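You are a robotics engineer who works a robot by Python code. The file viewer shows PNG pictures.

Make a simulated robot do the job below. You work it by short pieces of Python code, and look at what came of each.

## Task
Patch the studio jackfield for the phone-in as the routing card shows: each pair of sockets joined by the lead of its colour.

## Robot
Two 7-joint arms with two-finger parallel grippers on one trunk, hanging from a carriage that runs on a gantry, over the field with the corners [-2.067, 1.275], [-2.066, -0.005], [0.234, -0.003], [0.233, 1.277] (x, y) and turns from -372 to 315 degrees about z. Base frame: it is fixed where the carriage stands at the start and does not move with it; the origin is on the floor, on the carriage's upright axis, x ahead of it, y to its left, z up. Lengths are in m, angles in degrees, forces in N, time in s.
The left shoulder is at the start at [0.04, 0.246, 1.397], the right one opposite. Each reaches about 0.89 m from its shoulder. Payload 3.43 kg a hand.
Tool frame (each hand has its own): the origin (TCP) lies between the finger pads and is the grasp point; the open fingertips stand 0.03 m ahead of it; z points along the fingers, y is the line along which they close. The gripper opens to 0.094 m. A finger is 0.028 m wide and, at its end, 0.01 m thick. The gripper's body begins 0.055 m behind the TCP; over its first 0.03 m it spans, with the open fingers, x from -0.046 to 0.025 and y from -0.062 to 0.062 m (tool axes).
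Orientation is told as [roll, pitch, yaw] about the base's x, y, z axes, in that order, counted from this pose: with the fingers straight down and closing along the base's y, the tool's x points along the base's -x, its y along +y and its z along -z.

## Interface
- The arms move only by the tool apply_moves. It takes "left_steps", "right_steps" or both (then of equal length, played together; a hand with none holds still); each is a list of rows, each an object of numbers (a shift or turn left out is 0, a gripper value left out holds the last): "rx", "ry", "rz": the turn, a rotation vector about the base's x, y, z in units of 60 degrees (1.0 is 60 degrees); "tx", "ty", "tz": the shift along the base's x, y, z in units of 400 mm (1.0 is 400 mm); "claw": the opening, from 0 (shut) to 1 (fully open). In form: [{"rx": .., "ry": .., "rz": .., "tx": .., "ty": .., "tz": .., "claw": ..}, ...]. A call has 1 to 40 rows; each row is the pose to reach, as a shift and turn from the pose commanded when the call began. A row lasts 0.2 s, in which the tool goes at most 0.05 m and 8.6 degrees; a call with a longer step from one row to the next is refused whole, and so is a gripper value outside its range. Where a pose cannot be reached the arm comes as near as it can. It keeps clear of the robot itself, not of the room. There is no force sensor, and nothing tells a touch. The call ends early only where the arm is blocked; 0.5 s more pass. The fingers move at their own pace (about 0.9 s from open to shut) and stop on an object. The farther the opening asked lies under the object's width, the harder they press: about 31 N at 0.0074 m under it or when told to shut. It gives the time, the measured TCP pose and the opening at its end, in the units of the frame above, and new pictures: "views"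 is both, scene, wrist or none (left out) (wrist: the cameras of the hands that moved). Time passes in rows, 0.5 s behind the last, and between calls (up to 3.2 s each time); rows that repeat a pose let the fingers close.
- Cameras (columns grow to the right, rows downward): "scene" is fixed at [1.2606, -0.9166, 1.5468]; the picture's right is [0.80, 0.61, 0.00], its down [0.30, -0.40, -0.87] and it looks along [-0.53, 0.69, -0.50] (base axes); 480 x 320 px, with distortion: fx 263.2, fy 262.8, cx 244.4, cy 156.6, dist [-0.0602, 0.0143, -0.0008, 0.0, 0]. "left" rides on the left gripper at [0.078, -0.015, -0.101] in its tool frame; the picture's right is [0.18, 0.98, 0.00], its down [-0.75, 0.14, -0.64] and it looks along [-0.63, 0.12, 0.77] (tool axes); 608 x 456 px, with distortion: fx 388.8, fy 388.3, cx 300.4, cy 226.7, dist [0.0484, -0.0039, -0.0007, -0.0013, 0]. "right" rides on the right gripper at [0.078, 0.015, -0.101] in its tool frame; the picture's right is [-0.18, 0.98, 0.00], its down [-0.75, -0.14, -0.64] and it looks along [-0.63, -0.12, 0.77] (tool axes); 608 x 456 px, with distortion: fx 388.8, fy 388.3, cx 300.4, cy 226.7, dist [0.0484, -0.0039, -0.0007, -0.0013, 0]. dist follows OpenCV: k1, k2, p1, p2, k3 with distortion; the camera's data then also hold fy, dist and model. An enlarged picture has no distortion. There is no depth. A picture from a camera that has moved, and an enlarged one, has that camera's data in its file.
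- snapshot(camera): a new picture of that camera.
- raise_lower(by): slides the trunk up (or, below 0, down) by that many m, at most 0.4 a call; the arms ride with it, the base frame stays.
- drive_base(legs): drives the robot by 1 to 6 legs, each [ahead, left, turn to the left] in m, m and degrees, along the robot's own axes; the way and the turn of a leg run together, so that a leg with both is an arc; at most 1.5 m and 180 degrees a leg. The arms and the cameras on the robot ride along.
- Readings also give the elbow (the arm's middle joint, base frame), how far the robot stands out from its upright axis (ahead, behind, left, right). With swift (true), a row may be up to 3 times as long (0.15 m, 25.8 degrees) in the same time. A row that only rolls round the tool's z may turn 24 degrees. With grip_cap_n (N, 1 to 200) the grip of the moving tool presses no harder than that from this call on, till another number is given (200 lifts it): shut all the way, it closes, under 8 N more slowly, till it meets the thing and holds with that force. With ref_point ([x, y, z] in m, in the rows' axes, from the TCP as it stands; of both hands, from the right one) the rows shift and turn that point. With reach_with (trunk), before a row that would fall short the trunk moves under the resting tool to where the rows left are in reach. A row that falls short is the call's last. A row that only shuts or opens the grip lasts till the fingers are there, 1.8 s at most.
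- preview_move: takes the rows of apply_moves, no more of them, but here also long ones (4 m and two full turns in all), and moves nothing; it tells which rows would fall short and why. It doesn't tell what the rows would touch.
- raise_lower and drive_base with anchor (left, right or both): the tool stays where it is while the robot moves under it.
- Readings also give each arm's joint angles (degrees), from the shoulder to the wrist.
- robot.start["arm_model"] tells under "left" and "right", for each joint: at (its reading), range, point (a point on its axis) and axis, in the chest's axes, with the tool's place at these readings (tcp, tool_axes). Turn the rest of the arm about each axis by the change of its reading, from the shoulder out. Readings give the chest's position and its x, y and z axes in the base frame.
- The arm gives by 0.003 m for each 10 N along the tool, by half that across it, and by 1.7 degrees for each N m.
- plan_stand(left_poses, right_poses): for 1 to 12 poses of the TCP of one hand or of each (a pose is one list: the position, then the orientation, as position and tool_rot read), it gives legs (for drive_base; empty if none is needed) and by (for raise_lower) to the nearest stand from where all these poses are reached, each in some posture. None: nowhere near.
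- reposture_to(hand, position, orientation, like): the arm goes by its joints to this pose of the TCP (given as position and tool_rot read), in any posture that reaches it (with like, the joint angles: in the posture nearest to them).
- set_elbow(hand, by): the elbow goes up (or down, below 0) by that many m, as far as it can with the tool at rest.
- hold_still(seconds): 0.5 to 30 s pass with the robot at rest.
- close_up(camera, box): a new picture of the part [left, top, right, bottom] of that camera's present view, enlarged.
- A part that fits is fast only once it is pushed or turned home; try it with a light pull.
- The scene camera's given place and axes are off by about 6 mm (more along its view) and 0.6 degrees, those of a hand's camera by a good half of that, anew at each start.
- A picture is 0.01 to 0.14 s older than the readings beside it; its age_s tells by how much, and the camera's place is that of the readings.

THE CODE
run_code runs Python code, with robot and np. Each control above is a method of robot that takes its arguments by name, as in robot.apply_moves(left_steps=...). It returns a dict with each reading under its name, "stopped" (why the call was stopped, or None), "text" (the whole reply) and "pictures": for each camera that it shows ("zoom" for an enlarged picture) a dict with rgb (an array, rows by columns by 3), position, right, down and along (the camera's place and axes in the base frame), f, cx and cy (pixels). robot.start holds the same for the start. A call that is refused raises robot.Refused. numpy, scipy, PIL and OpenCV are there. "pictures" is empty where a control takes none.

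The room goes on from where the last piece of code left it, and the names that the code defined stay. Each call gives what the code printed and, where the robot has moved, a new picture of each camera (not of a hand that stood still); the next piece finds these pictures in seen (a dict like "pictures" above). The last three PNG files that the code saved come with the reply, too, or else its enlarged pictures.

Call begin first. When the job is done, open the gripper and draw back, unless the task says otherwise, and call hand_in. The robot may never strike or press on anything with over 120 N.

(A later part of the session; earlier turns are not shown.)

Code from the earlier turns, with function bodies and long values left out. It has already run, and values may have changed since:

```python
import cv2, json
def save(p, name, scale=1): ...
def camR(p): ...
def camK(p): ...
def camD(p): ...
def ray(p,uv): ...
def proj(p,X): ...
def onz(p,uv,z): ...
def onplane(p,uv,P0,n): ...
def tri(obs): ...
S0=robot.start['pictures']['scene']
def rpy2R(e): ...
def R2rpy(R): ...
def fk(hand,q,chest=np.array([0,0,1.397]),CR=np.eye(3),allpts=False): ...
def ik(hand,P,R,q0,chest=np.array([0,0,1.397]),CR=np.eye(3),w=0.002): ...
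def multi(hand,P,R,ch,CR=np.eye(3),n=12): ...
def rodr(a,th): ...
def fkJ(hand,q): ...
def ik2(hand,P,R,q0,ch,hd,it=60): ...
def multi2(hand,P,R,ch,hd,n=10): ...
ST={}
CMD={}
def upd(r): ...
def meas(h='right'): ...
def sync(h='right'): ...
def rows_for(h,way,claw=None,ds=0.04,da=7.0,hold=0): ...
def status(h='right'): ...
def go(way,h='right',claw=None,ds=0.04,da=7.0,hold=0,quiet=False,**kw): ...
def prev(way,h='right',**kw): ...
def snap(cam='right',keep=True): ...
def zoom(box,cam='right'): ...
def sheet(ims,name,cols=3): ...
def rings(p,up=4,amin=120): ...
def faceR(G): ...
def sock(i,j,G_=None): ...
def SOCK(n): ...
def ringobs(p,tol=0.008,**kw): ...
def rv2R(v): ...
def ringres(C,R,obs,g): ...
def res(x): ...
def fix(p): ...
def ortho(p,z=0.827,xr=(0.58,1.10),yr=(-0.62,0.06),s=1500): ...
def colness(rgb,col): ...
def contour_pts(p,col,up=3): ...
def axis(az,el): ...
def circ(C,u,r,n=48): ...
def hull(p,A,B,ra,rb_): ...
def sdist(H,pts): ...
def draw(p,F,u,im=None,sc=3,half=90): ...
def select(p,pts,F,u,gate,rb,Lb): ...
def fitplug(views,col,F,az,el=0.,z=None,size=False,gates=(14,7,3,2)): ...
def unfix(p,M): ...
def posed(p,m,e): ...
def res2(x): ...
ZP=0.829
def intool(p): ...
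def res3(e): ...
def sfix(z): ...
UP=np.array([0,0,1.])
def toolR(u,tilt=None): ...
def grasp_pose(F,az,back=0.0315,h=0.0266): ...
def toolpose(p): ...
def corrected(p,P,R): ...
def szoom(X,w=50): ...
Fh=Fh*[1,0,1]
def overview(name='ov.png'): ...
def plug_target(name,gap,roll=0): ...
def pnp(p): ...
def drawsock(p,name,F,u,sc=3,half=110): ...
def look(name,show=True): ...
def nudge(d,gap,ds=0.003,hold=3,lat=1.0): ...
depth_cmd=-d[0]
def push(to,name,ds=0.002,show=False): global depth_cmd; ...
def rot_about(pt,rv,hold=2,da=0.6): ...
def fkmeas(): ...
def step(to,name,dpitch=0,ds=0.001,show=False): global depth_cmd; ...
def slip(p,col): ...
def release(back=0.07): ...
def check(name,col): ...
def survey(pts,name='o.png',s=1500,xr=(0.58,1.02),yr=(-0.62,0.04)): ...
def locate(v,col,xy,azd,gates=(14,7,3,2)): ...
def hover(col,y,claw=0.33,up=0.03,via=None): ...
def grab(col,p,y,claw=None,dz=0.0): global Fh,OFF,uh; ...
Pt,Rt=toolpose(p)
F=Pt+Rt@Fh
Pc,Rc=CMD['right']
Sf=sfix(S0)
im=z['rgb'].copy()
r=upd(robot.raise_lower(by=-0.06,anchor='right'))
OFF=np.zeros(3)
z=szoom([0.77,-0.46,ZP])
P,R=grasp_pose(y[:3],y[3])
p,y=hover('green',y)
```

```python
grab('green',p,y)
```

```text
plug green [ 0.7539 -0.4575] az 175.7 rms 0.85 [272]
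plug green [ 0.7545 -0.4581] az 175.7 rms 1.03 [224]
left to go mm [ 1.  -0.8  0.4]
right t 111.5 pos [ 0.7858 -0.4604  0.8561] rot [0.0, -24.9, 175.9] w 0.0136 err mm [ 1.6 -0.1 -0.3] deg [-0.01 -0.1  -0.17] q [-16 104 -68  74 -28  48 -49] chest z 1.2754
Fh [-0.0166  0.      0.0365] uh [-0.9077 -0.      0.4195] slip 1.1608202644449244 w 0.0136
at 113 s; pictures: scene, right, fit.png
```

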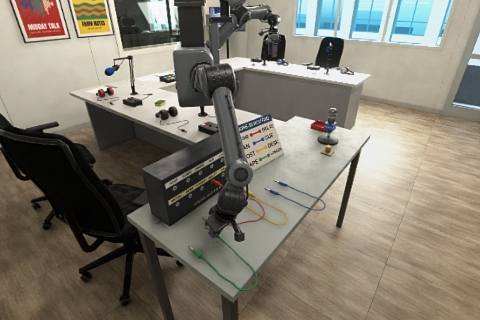

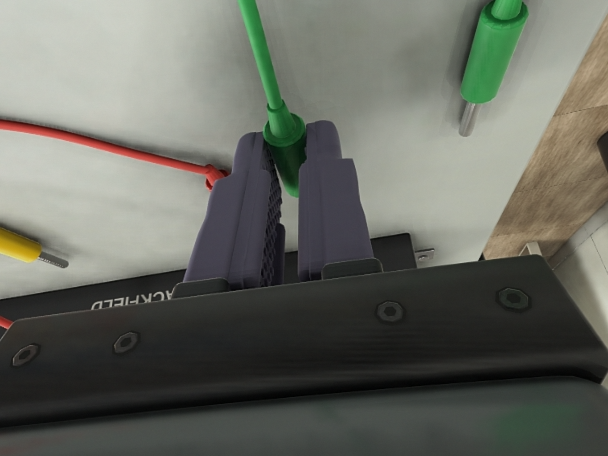

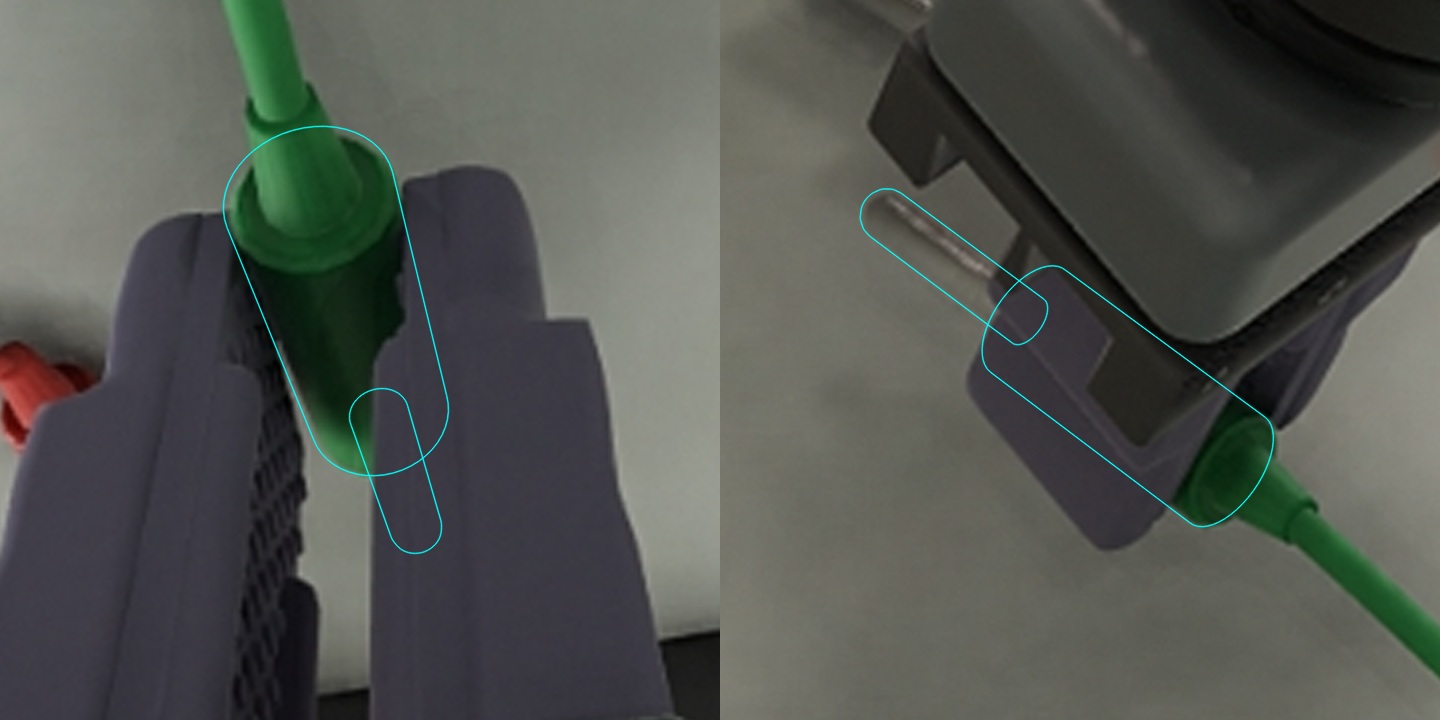

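```python
def approach(name,via=(),roll=0,ds=0.015):
    global OFF
    P,R=plug_target(name,0.035,roll);P2,_=plug_target(name,0.010,roll)
    way=list(via)+[(P+OFF,R),(P2+OFF,R)]
    rows,_=rows_for('right',way,ds=0.04);r=robot.preview_move(right_steps=rows)
    assert 'every row' in r['text'],r['text']
    if via: go(list(via),ds=ds,da=4,quiet=True)
    go(way[-2:],ds=ds,da=4,hold=3)
    return look(name)
R=toolR(axis(np.pi,0))
p,z,d=approach('LOGGER',via=[((0.77,-0.40,0.90),R),((0.73,-0.35,0.925),R)])
overview()
```

```text
right t 116.9 pos [ 0.6596 -0.3336  0.9288] rot [-0.1, -25.0, -179.8] w 0.0136 err mm [ 0.4  1.7 -0.6] deg [0.09 0.19 0.05] q [ -4 127 -75 121 -24  26 -38] chest z 1.2754
pnp rings 3 shift [-0.32  0.73 -0.99] [ 0.06  0.01 -0.04] rms 0.45
tip rel socket mm [9.02 1.11 0.97] axis err deg [-0.11  0.1 ]
at 117 s; pictures: scene, right, fit.png, raw.png, ov.png
```

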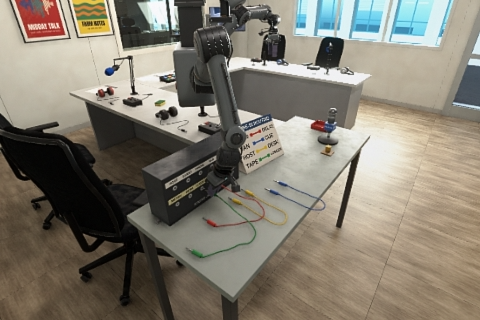

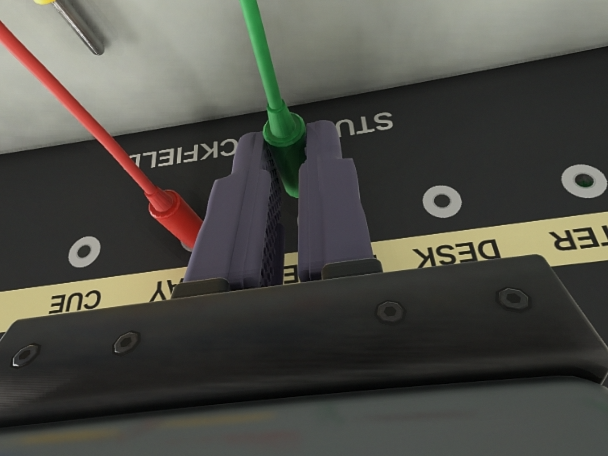

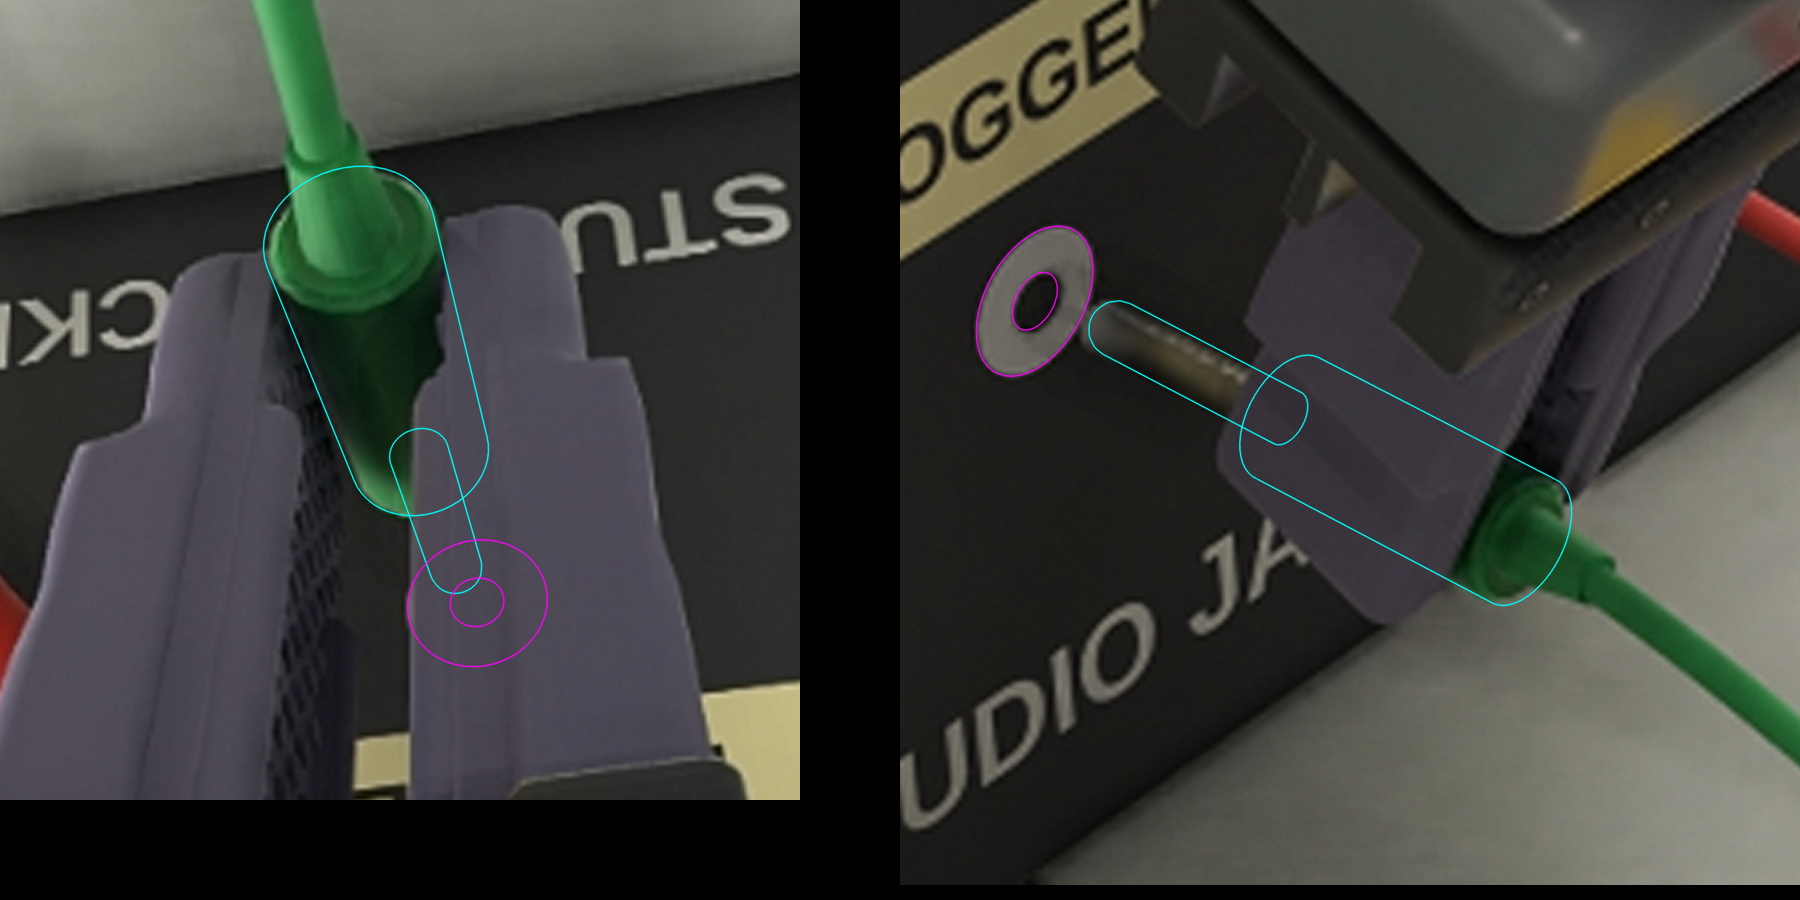

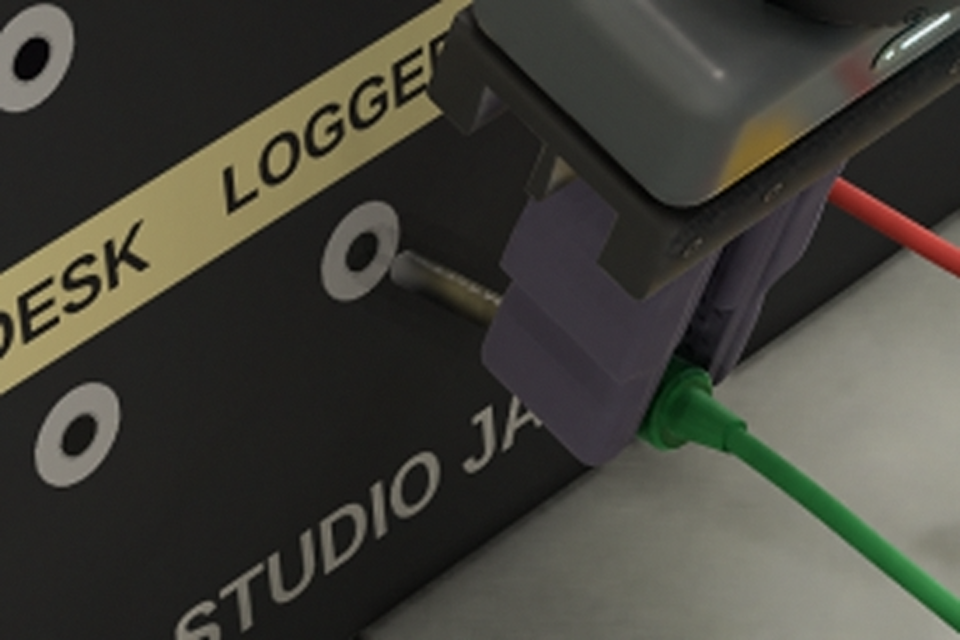

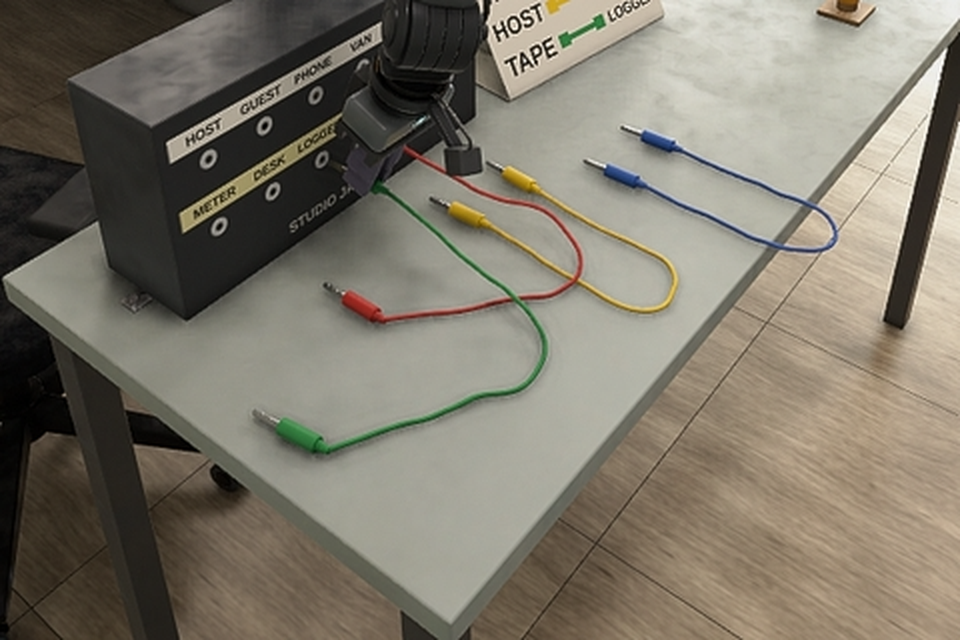

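```python
def enter(name,d,aim=(0.0004,0.0)):
    global depth_cmd
    a=np.array([0,aim[0],aim[1]])
    nudge(d-a,0.001);p,z,d=look(name,False)
    if np.abs((d-a)[1:]).max()>0.0013:
        nudge(d-a,0.001,lat=0.7);p,z,d=look(name,False)
    nudge(d-a,-0.008,ds=0.002,lat=0.6);p,z,d=look(name);depth_cmd=0.008
    return p,z,d
p,z,d=enter('LOGGER',d,(0.0004,0.0003));print('slip',slip(p,'green'))
```

```text
right t 118.2 pos [ 0.6526 -0.3358  0.9277] rot [-0.1, -25.0, -179.8] w 0.0136 err mm [ 1.4  0.2 -1. ] deg [0.09 0.19 0.05] q [ -3 127 -76 122 -23  25 -39] chest z 1.2754
pnp rings 2 shift [ 0.2  -0.29  0.35] [-0.02  0.01  0.02] rms 0.32
tip rel socket mm [ 1.81 -1.08  0.34] axis err deg [-0.05  0.11]
right t 119.1 pos [ 0.6514 -0.3341  0.9279] rot [-0.1, -24.9, -179.8] w 0.0136 err mm [ 1.   0.9 -0.8] deg [0.09 0.09 0.05] q [ -3 127 -76 122 -23  25 -38] chest z 1.2754
pnp rings 2 shift [-0.11  0.33 -1.55] [-0.04 -0.01 -0.03] rms 0.44
tip rel socket mm [0.9  0.2  0.21] axis err deg [-0.09  0.04]
right t 120.8 pos [ 0.6421 -0.3345  0.9286] rot [-0.2, -24.7, -179.7] w 0.0136 err mm [ 0.6  0.4 -0.1] deg [ 0.18 -0.11  0.1 ] q [ -3 127 -77 124 -22  24 -39] chest z 1.2754
pnp rings 2 shift [-0.53  0.29 -0.3 ] [0.08 0.02 0.05] rms 0.35
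tip rel socket mm [-7.92  0.32  0.48] axis err deg [-0.06 -0.02]
slip 0.6245648062577464
at 121 s; pictures: scene, right, fit.png, raw.png
```

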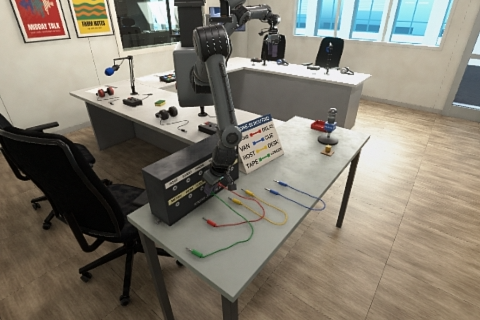

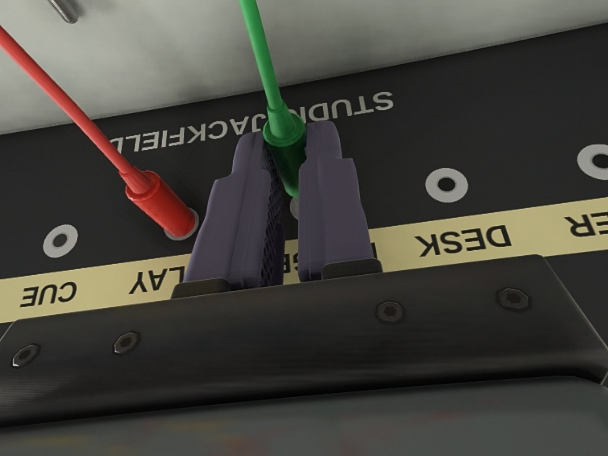

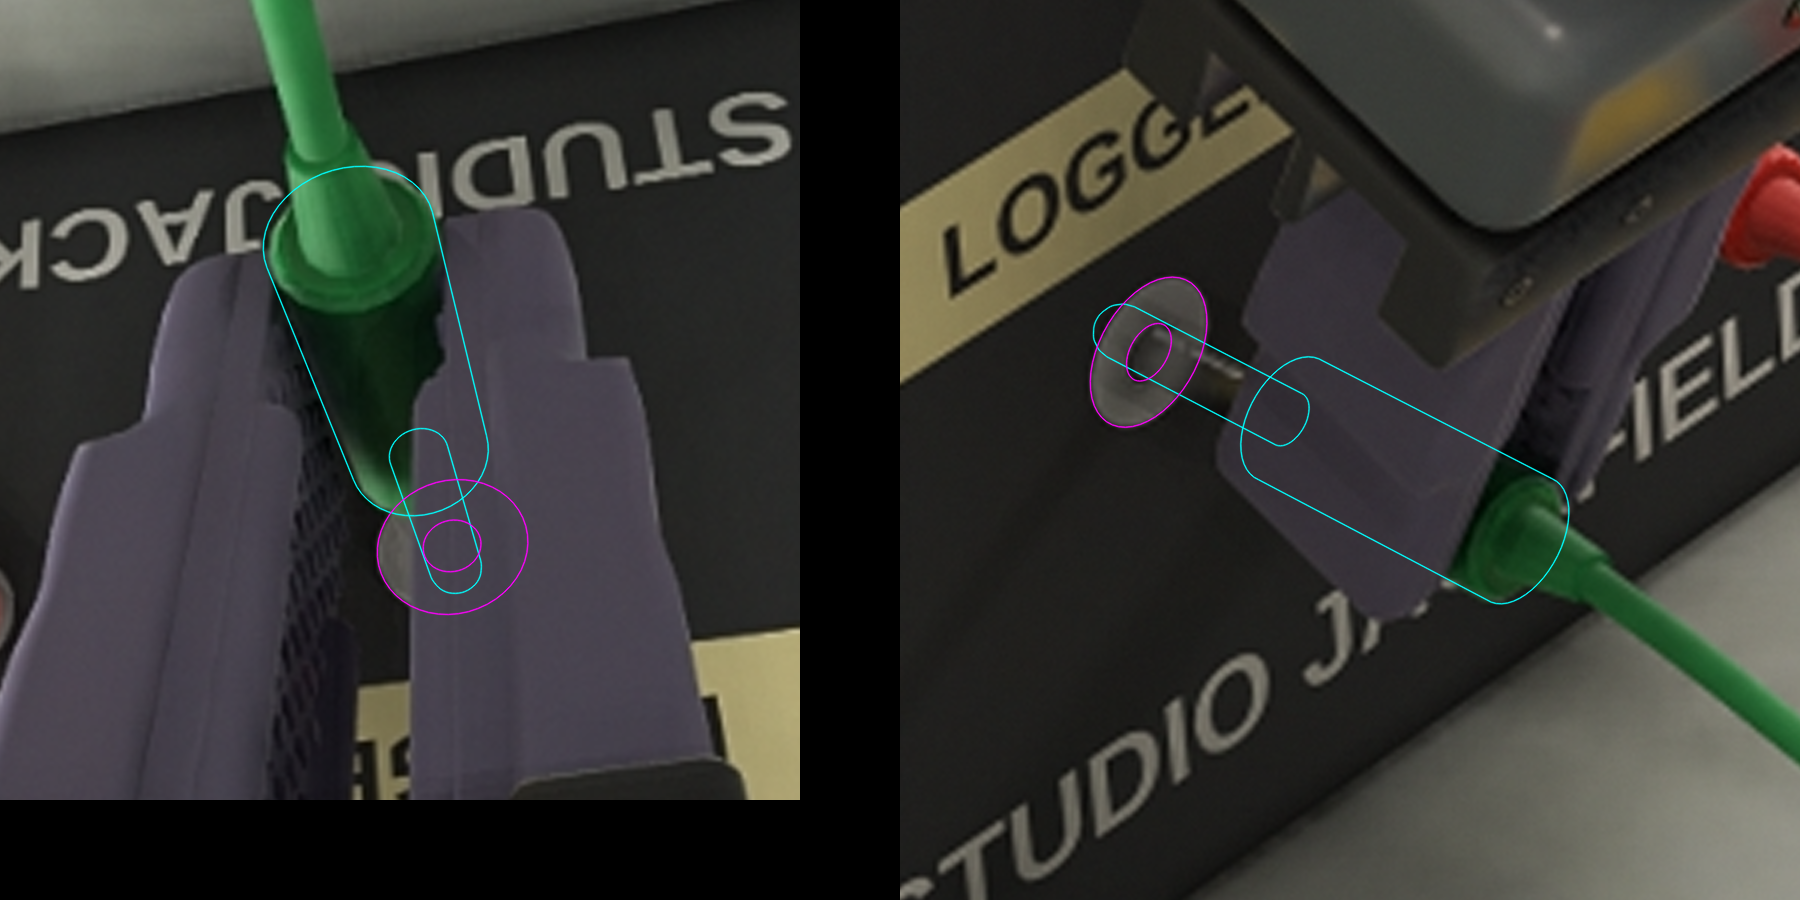

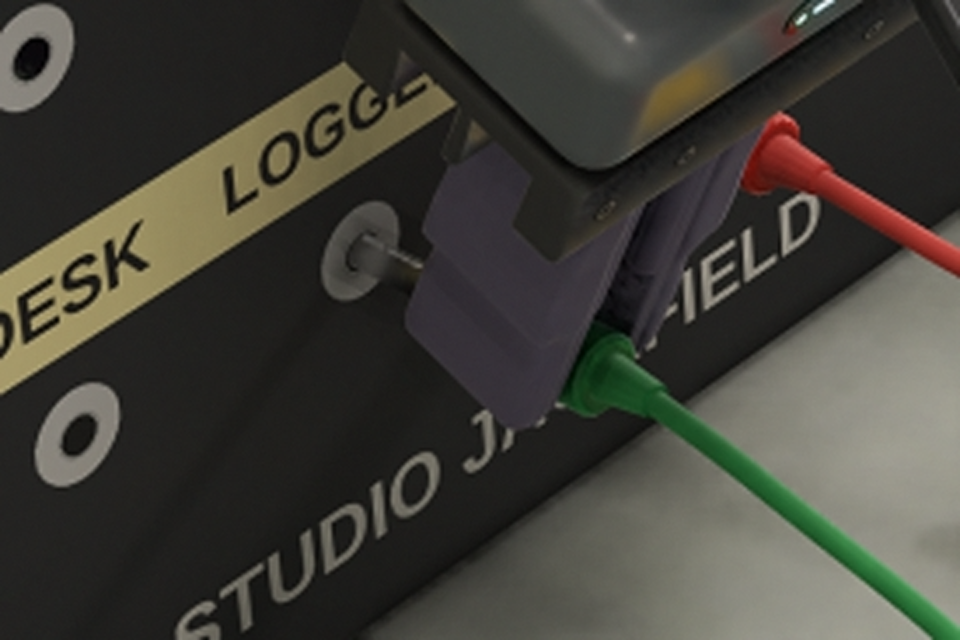

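```python
def home(name,col):
    global PIT
    PIT=0.;log=[]
    for to,dp in ((0.017,0.1),(0.026,0.9),(0.033,0.2),(0.037,0.0),(0.0395,0.3)):
        p,z,d=step(to,name,dp,ds=0.002,show=to>0.039);PIT+=dp;s_=slip(p,col);print('   slip',round(s_,2));log.append((to,-d[0]))
        lag=to+d[0]
        if (to<0.018 and lag>0.004) or lag>0.0115 or abs(s_)>2.5: print('UNEXPECTED');return False
    return log[-1][1]>0.029 and log[-1][1]-log[-2][1]<0.0015
def letgo(name,col):
    p,z,d=step(0.0275,name,-PIT,ds=0.003)
    p,z,d=step(0.0305,name,0,ds=0.003)
    release();z=check(name,col);save(z,'raw.png',2);overview()
ok=home('LOGGER','green');print(ok)
if ok: letgo('LOGGER','green')
```

```text
right t 122.3 pos [ 0.6333 -0.3347  0.9289] rot [-0.1, -24.6, -179.8] w 0.0136 err mm [0.8 0.2 0.3] deg [ 0.09 -0.31  0.05] q [ -3 128 -79 125 -21  22 -39] chest z 1.2754
pnp rings 2 shift [-0.05 -0.24 -0.02] [-0.03 -0.    0.01] rms 0.3
tip rel socket mm [-15.75   0.36   0.36] axis err deg [-0.04 -0.22]
   commanded depth 17.0 lag mm 1.25
   slip 0.37
right t 123.8 pos [ 0.631  -0.335   0.9287] rot [-0.2, -24.8, -179.7] w 0.0136 err mm [ 7.1 -0.1  0.9] deg [ 0.18 -1.01  0.1 ] q [ -3 128 -79 126 -21  22 -39] chest z 1.2755
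pnp rings 2 shift [-0.36  0.24 -0.21] [ 0.01 -0.    0.06] rms 0.42
tip rel socket mm [-18.57   0.4    0.33] axis err deg [-0.16 -0.21]
   commanded depth 26.0 lag mm 7.43
   slip 0.36
right t 125.1 pos [ 0.6239 -0.3347  0.9277] rot [0.0, -24.8, -179.8] w 0.0136 err mm [6.9 0.2 0.1] deg [ 0.   -1.21  0.09] q [ -3 128 -80 126 -21  21 -39] chest z 1.2755
pnp rings 2 shift [ 0.56 -0.61  0.53] [-0.06  0.02  0.02] rms 0.34
tip rel socket mm [-26.29   0.37   0.31] axis err deg [-0.16  0.13]
   commanded depth 33.0 lag mm 6.71
   slip 0.52
right t 126.0 pos [ 0.6213 -0.335   0.9283] rot [0.0, -24.7, -179.8] w 0.0136 err mm [ 8.3 -0.   0.7] deg [ 0.   -1.31  0.09] q [ -3 128 -80 127 -21  21 -39] chest z 1.2755
pnp rings 2 shift [-0.14  0.54  0.64] [0.03 0.02 0.05] rms 0.41
tip rel socket mm [-28.81   0.37   0.4 ] axis err deg [-0.18  0.09]
   commanded depth 37.0 lag mm 8.19
   slip 0.34
right t 126.9 pos [ 0.6213 -0.3351  0.9283] rot [-0.2, -24.8, -179.6] w 0.0136 err mm [10.6 -0.1  0.9] deg [ 0.18 -1.5   0.2 ] q [ -3 128 -80 127 -20  21 -39] chest z 1.2755
pnp rings 2 shift [ 0.58 -0.39  0.78] [0.01 0.05 0.  ] rms 0.41
tip rel socket mm [-28.83   0.34   0.35] axis err deg [-0.12 -0.09]
   commanded depth 39.5 lag mm 10.67
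   slip 0.37
False
at 127 s; pictures: scene, right, fit.png, raw.png
```

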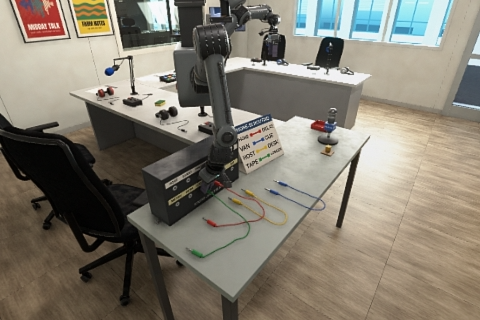

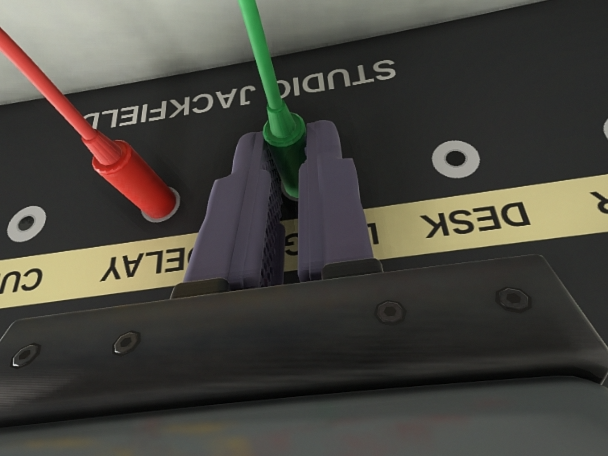

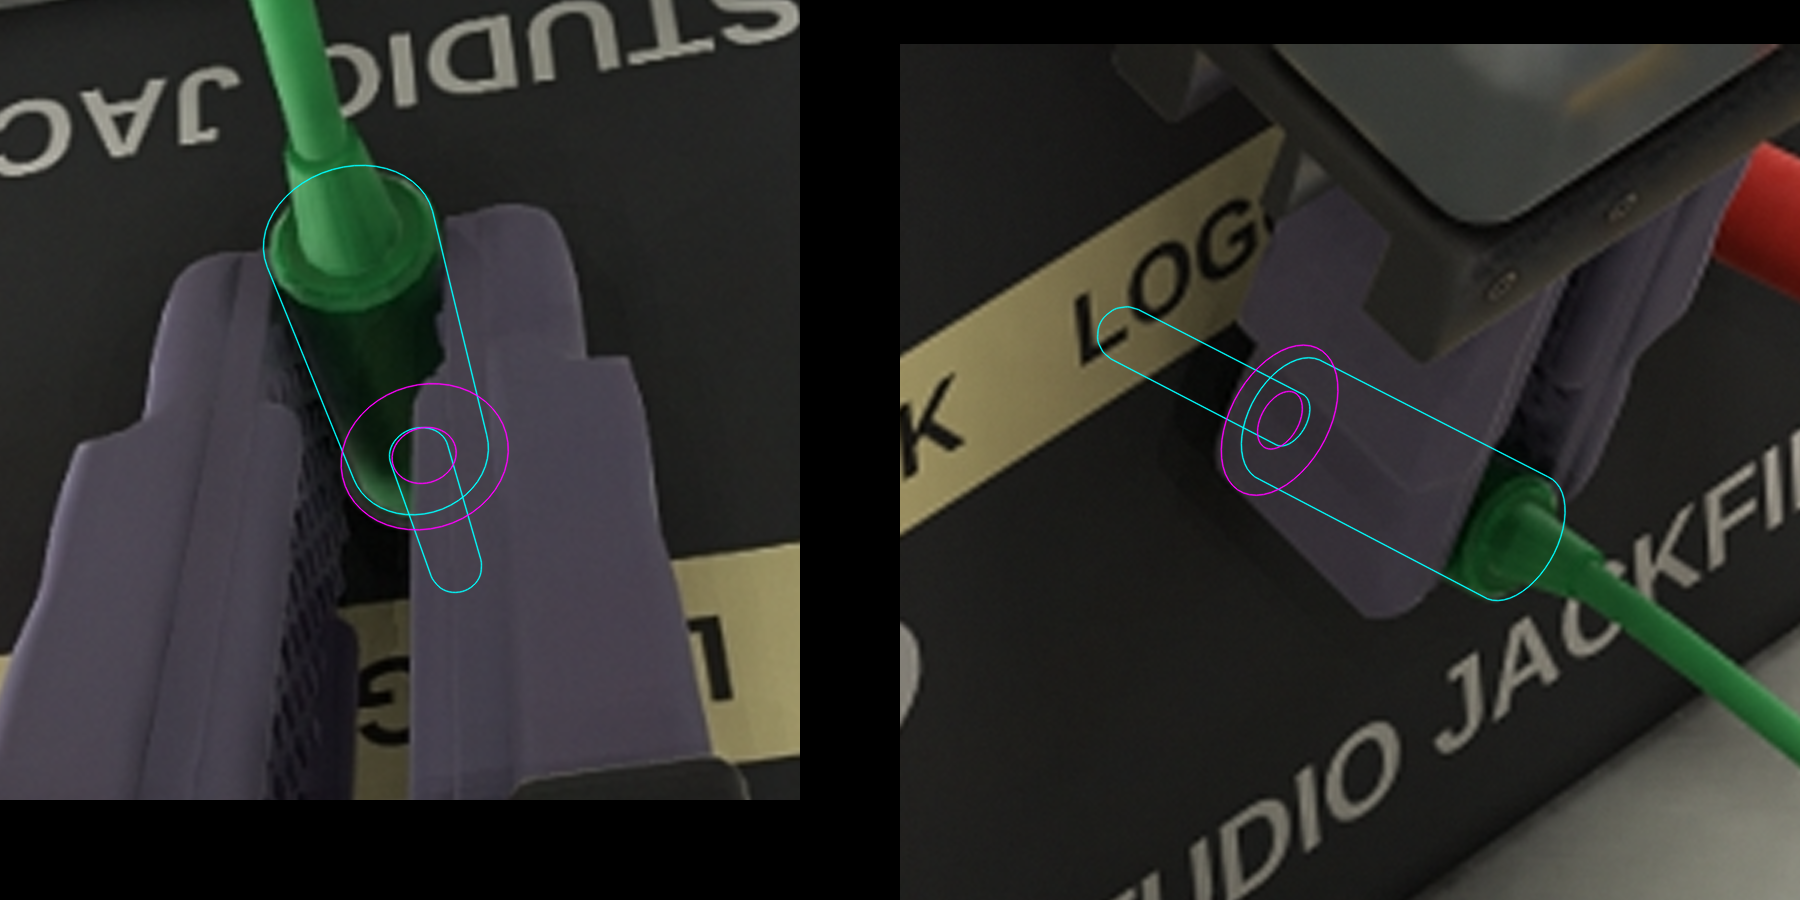

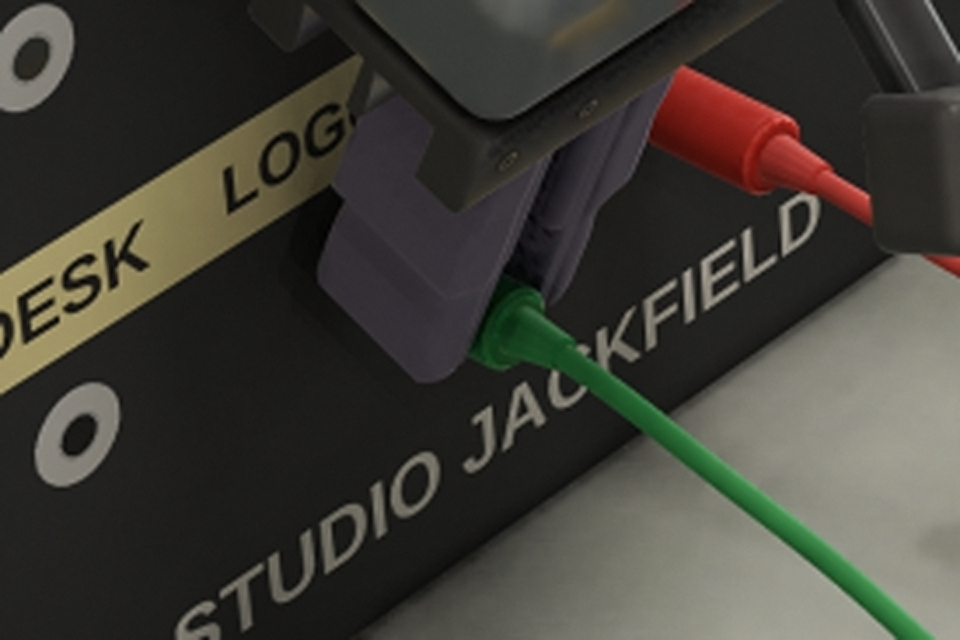

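```python
def letgo(name,col,dep):
    p,z,d=step(dep-0.0028,name,-PIT,ds=0.003)
    p,z,d=step(dep+0.0003,name,0,ds=0.003)
    release();z=check(name,col);save(z,'raw.png',2);overview()
letgo('LOGGER','green',0.0288)
```

```text
right t 128.4 pos [ 0.6215 -0.3351  0.928 ] rot [0.0, -25.1, -179.9] w 0.0136 err mm [-2.  -0.2 -0.5] deg [-0.    0.29 -0.01] q [ -3 128 -80 126 -21  21 -39] chest z 1.2751
pnp rings 2 shift [0.12 0.07 0.16] [-0.05 -0.01 -0.  ] rms 0.37
tip rel socket mm [-28.82   0.35   0.43] axis err deg [-0.05  0.35]
   commanded depth 26.0 lag mm -2.82
right t 129.3 pos [ 0.6214 -0.335   0.9283] rot [0.2, -24.9, -179.8] w 0.0136 err mm [ 1.  -0.1 -0.2] deg [-0.18  0.09  0.17] q [ -3 128 -80 127 -21  21 -39] chest z 1.2735
pnp rings 2 shift [ 1.23 -0.6  -0.08] [-0.01 -0.01  0.04] rms 0.4
tip rel socket mm [-28.84   0.37   0.33] axis err deg [-0.17 -0.06]
   commanded depth 29.1 lag mm 0.26
right t 132.9 pos [ 0.6794 -0.335   0.9922] rot [0.2, -24.9, -179.8] w 0.0307 err mm [-0.3 -0.2  0.2] deg [-0.18  0.09  0.17] q [ -3 137 -73 122 -25  35 -39] chest z 1.2735
LOGGER shoulder stands off the face by mm 0.59 309
at 133 s; pictures: scene, right, raw.png, ov.png
```

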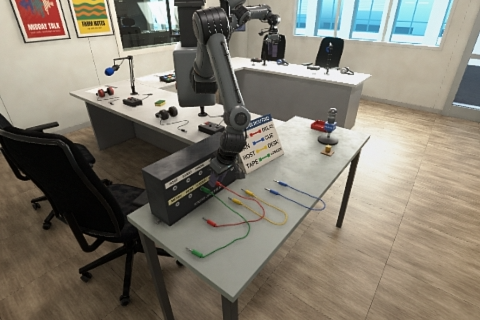

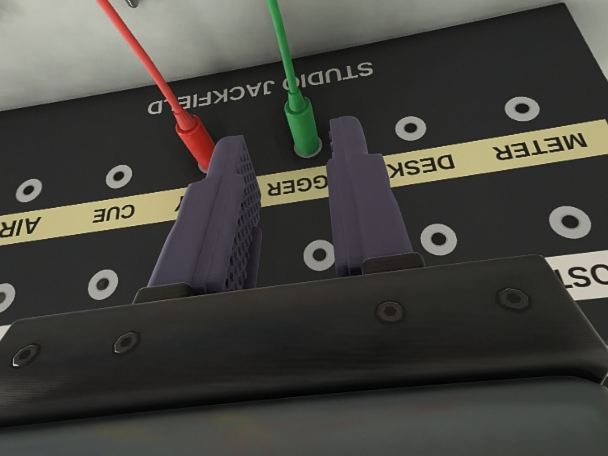

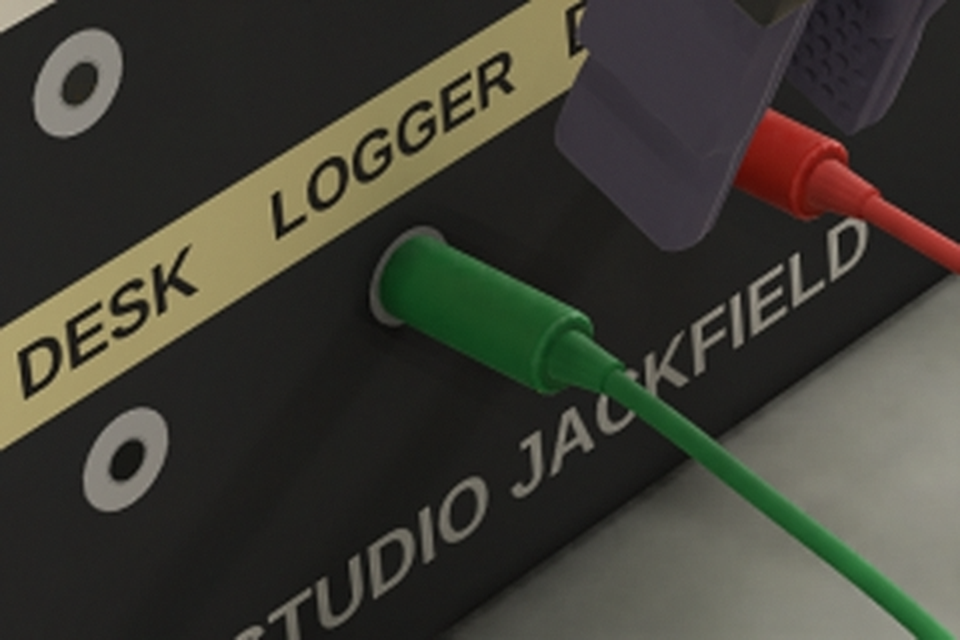

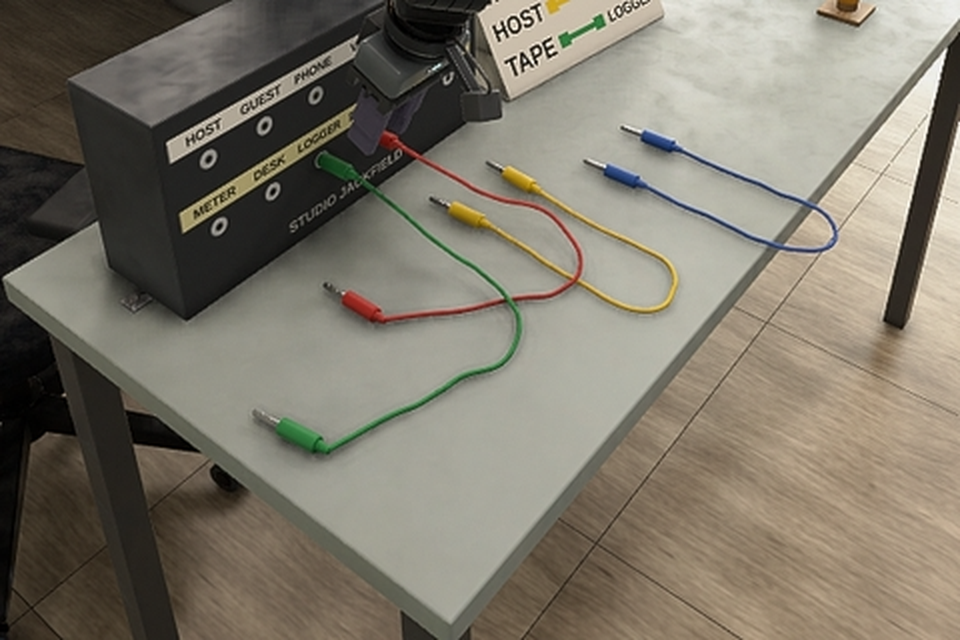

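```python
z=szoom([0.70,-0.405,ZP]);y=locate(z,'red',(0.686,-0.405),180)
p,y=hover('red',y)
```

```text
plug red [ 0.6869 -0.4051] az 180.0 rms 0.48 [287]
right t 135.2 pos [ 0.7188 -0.407   0.8866] rot [0.1, -24.9, 179.8] w 0.0307 err mm [ 1.1 -1.4 -0.2] deg [-0.09 -0.1  -0.17] q [ -7 116 -76 100 -23  35 -45] chest z 1.2735
plug red [ 0.687  -0.4051] az 180.0 rms 0.4 [275]
at 135 s; pictures: scene, right, fit.png
```

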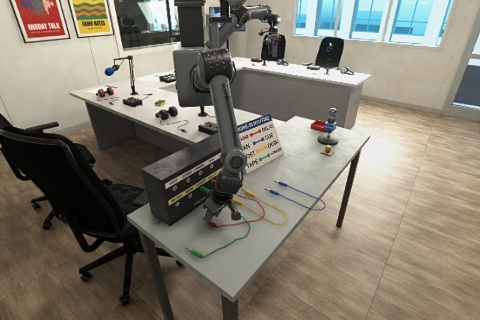

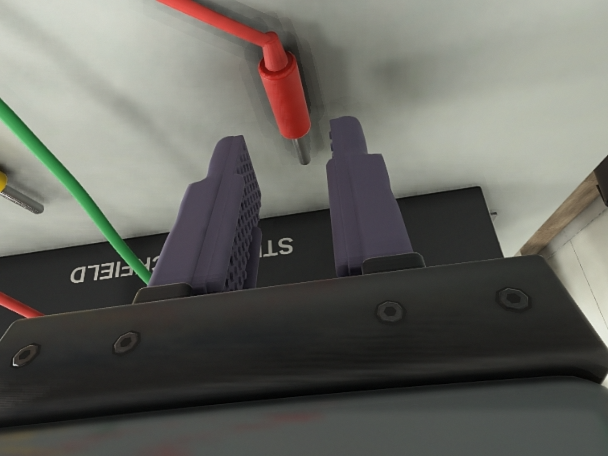

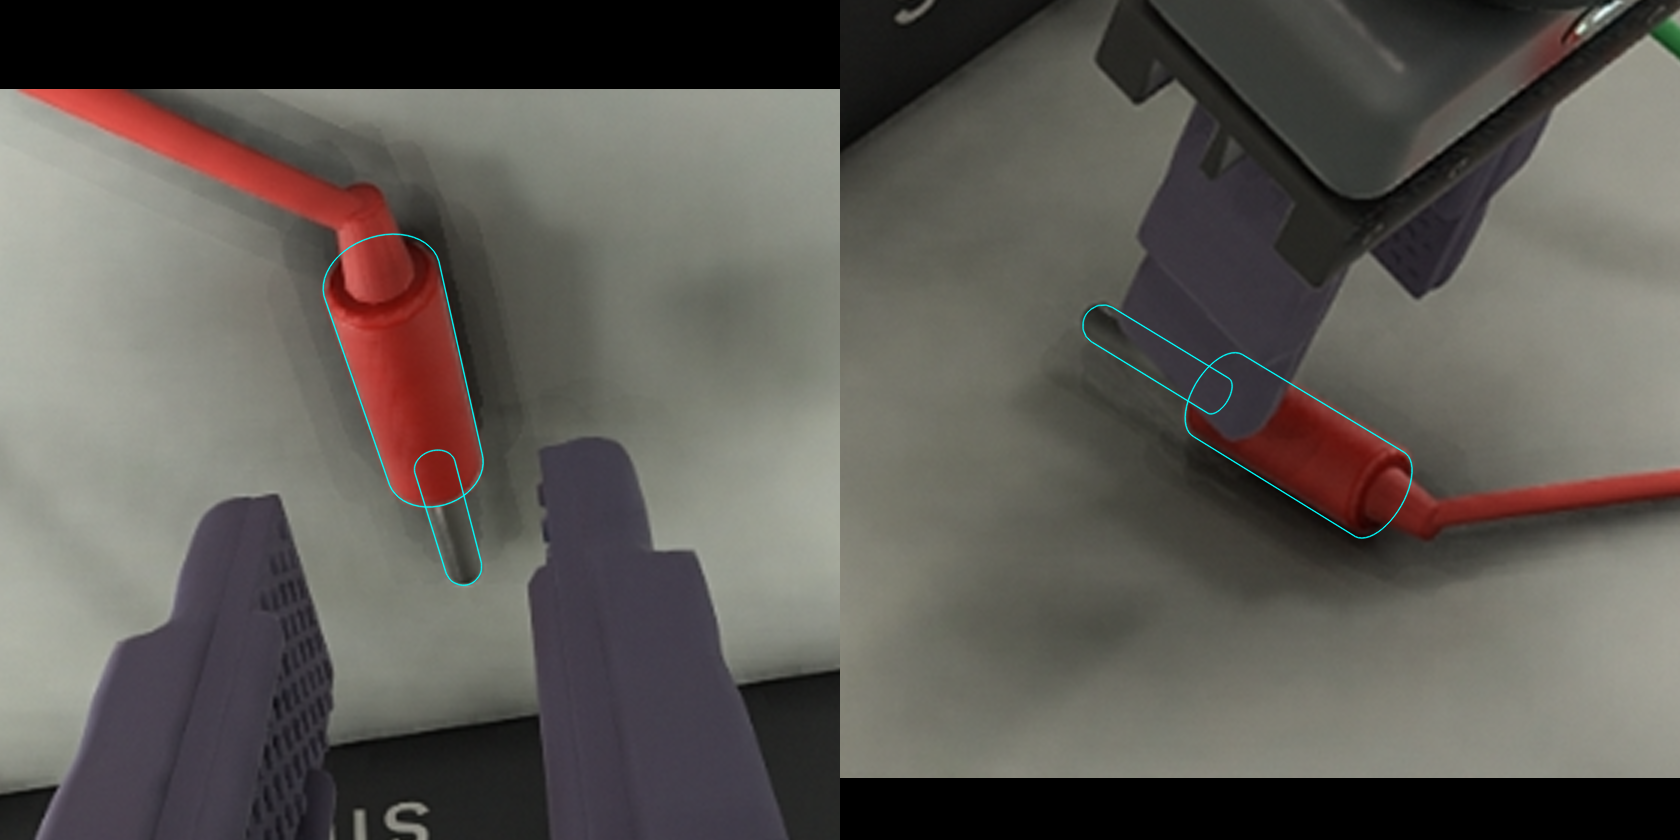

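```python
grab('red',p,y)
R=toolR(axis(np.pi,0))
p,z,d=approach('PHONE',via=[((0.72,-0.405,0.97),R),((0.70,-0.38,1.003),R)])
overview()
```

```text
plug red [ 0.6858 -0.4052] az 179.7 rms 0.95 [247]
plug red [ 0.6863 -0.4045] az 179.7 rms 0.87 [221]
left to go mm [-0.8 -0.5 -0.1]
right t 139.2 pos [ 0.7181 -0.4052  0.8553] rot [0.1, -24.9, 179.8] w 0.0131 err mm [ 0.2 -0.  -1.3] deg [-0.09 -0.1  -0.13] q [ -8 111 -74  96 -24  33 -45] chest z 1.2735
Fh [-0.018   0.      0.0378] uh [-0.9074 -0.      0.4202] slip 0.12362305868752639 w 0.0131
right t 144.5 pos [ 0.6627 -0.3345  1.0042] rot [0.1, -24.9, 179.8] w 0.0131 err mm [ 1.6  1.1 -0.2] deg [-0.09  0.05 -0.27] q [ -1 140 -76 126 -25  34 -40] chest z 1.2735
pnp rings 7 shift [-0.12  0.42  0.62] [ 0.01 -0.02 -0.08] rms 0.43
tip rel socket mm [9.86 0.87 0.68] axis err deg [ 0.38 -0.04]
at 145 s; pictures: scene, right, fit.png, raw.png, ov.png
```

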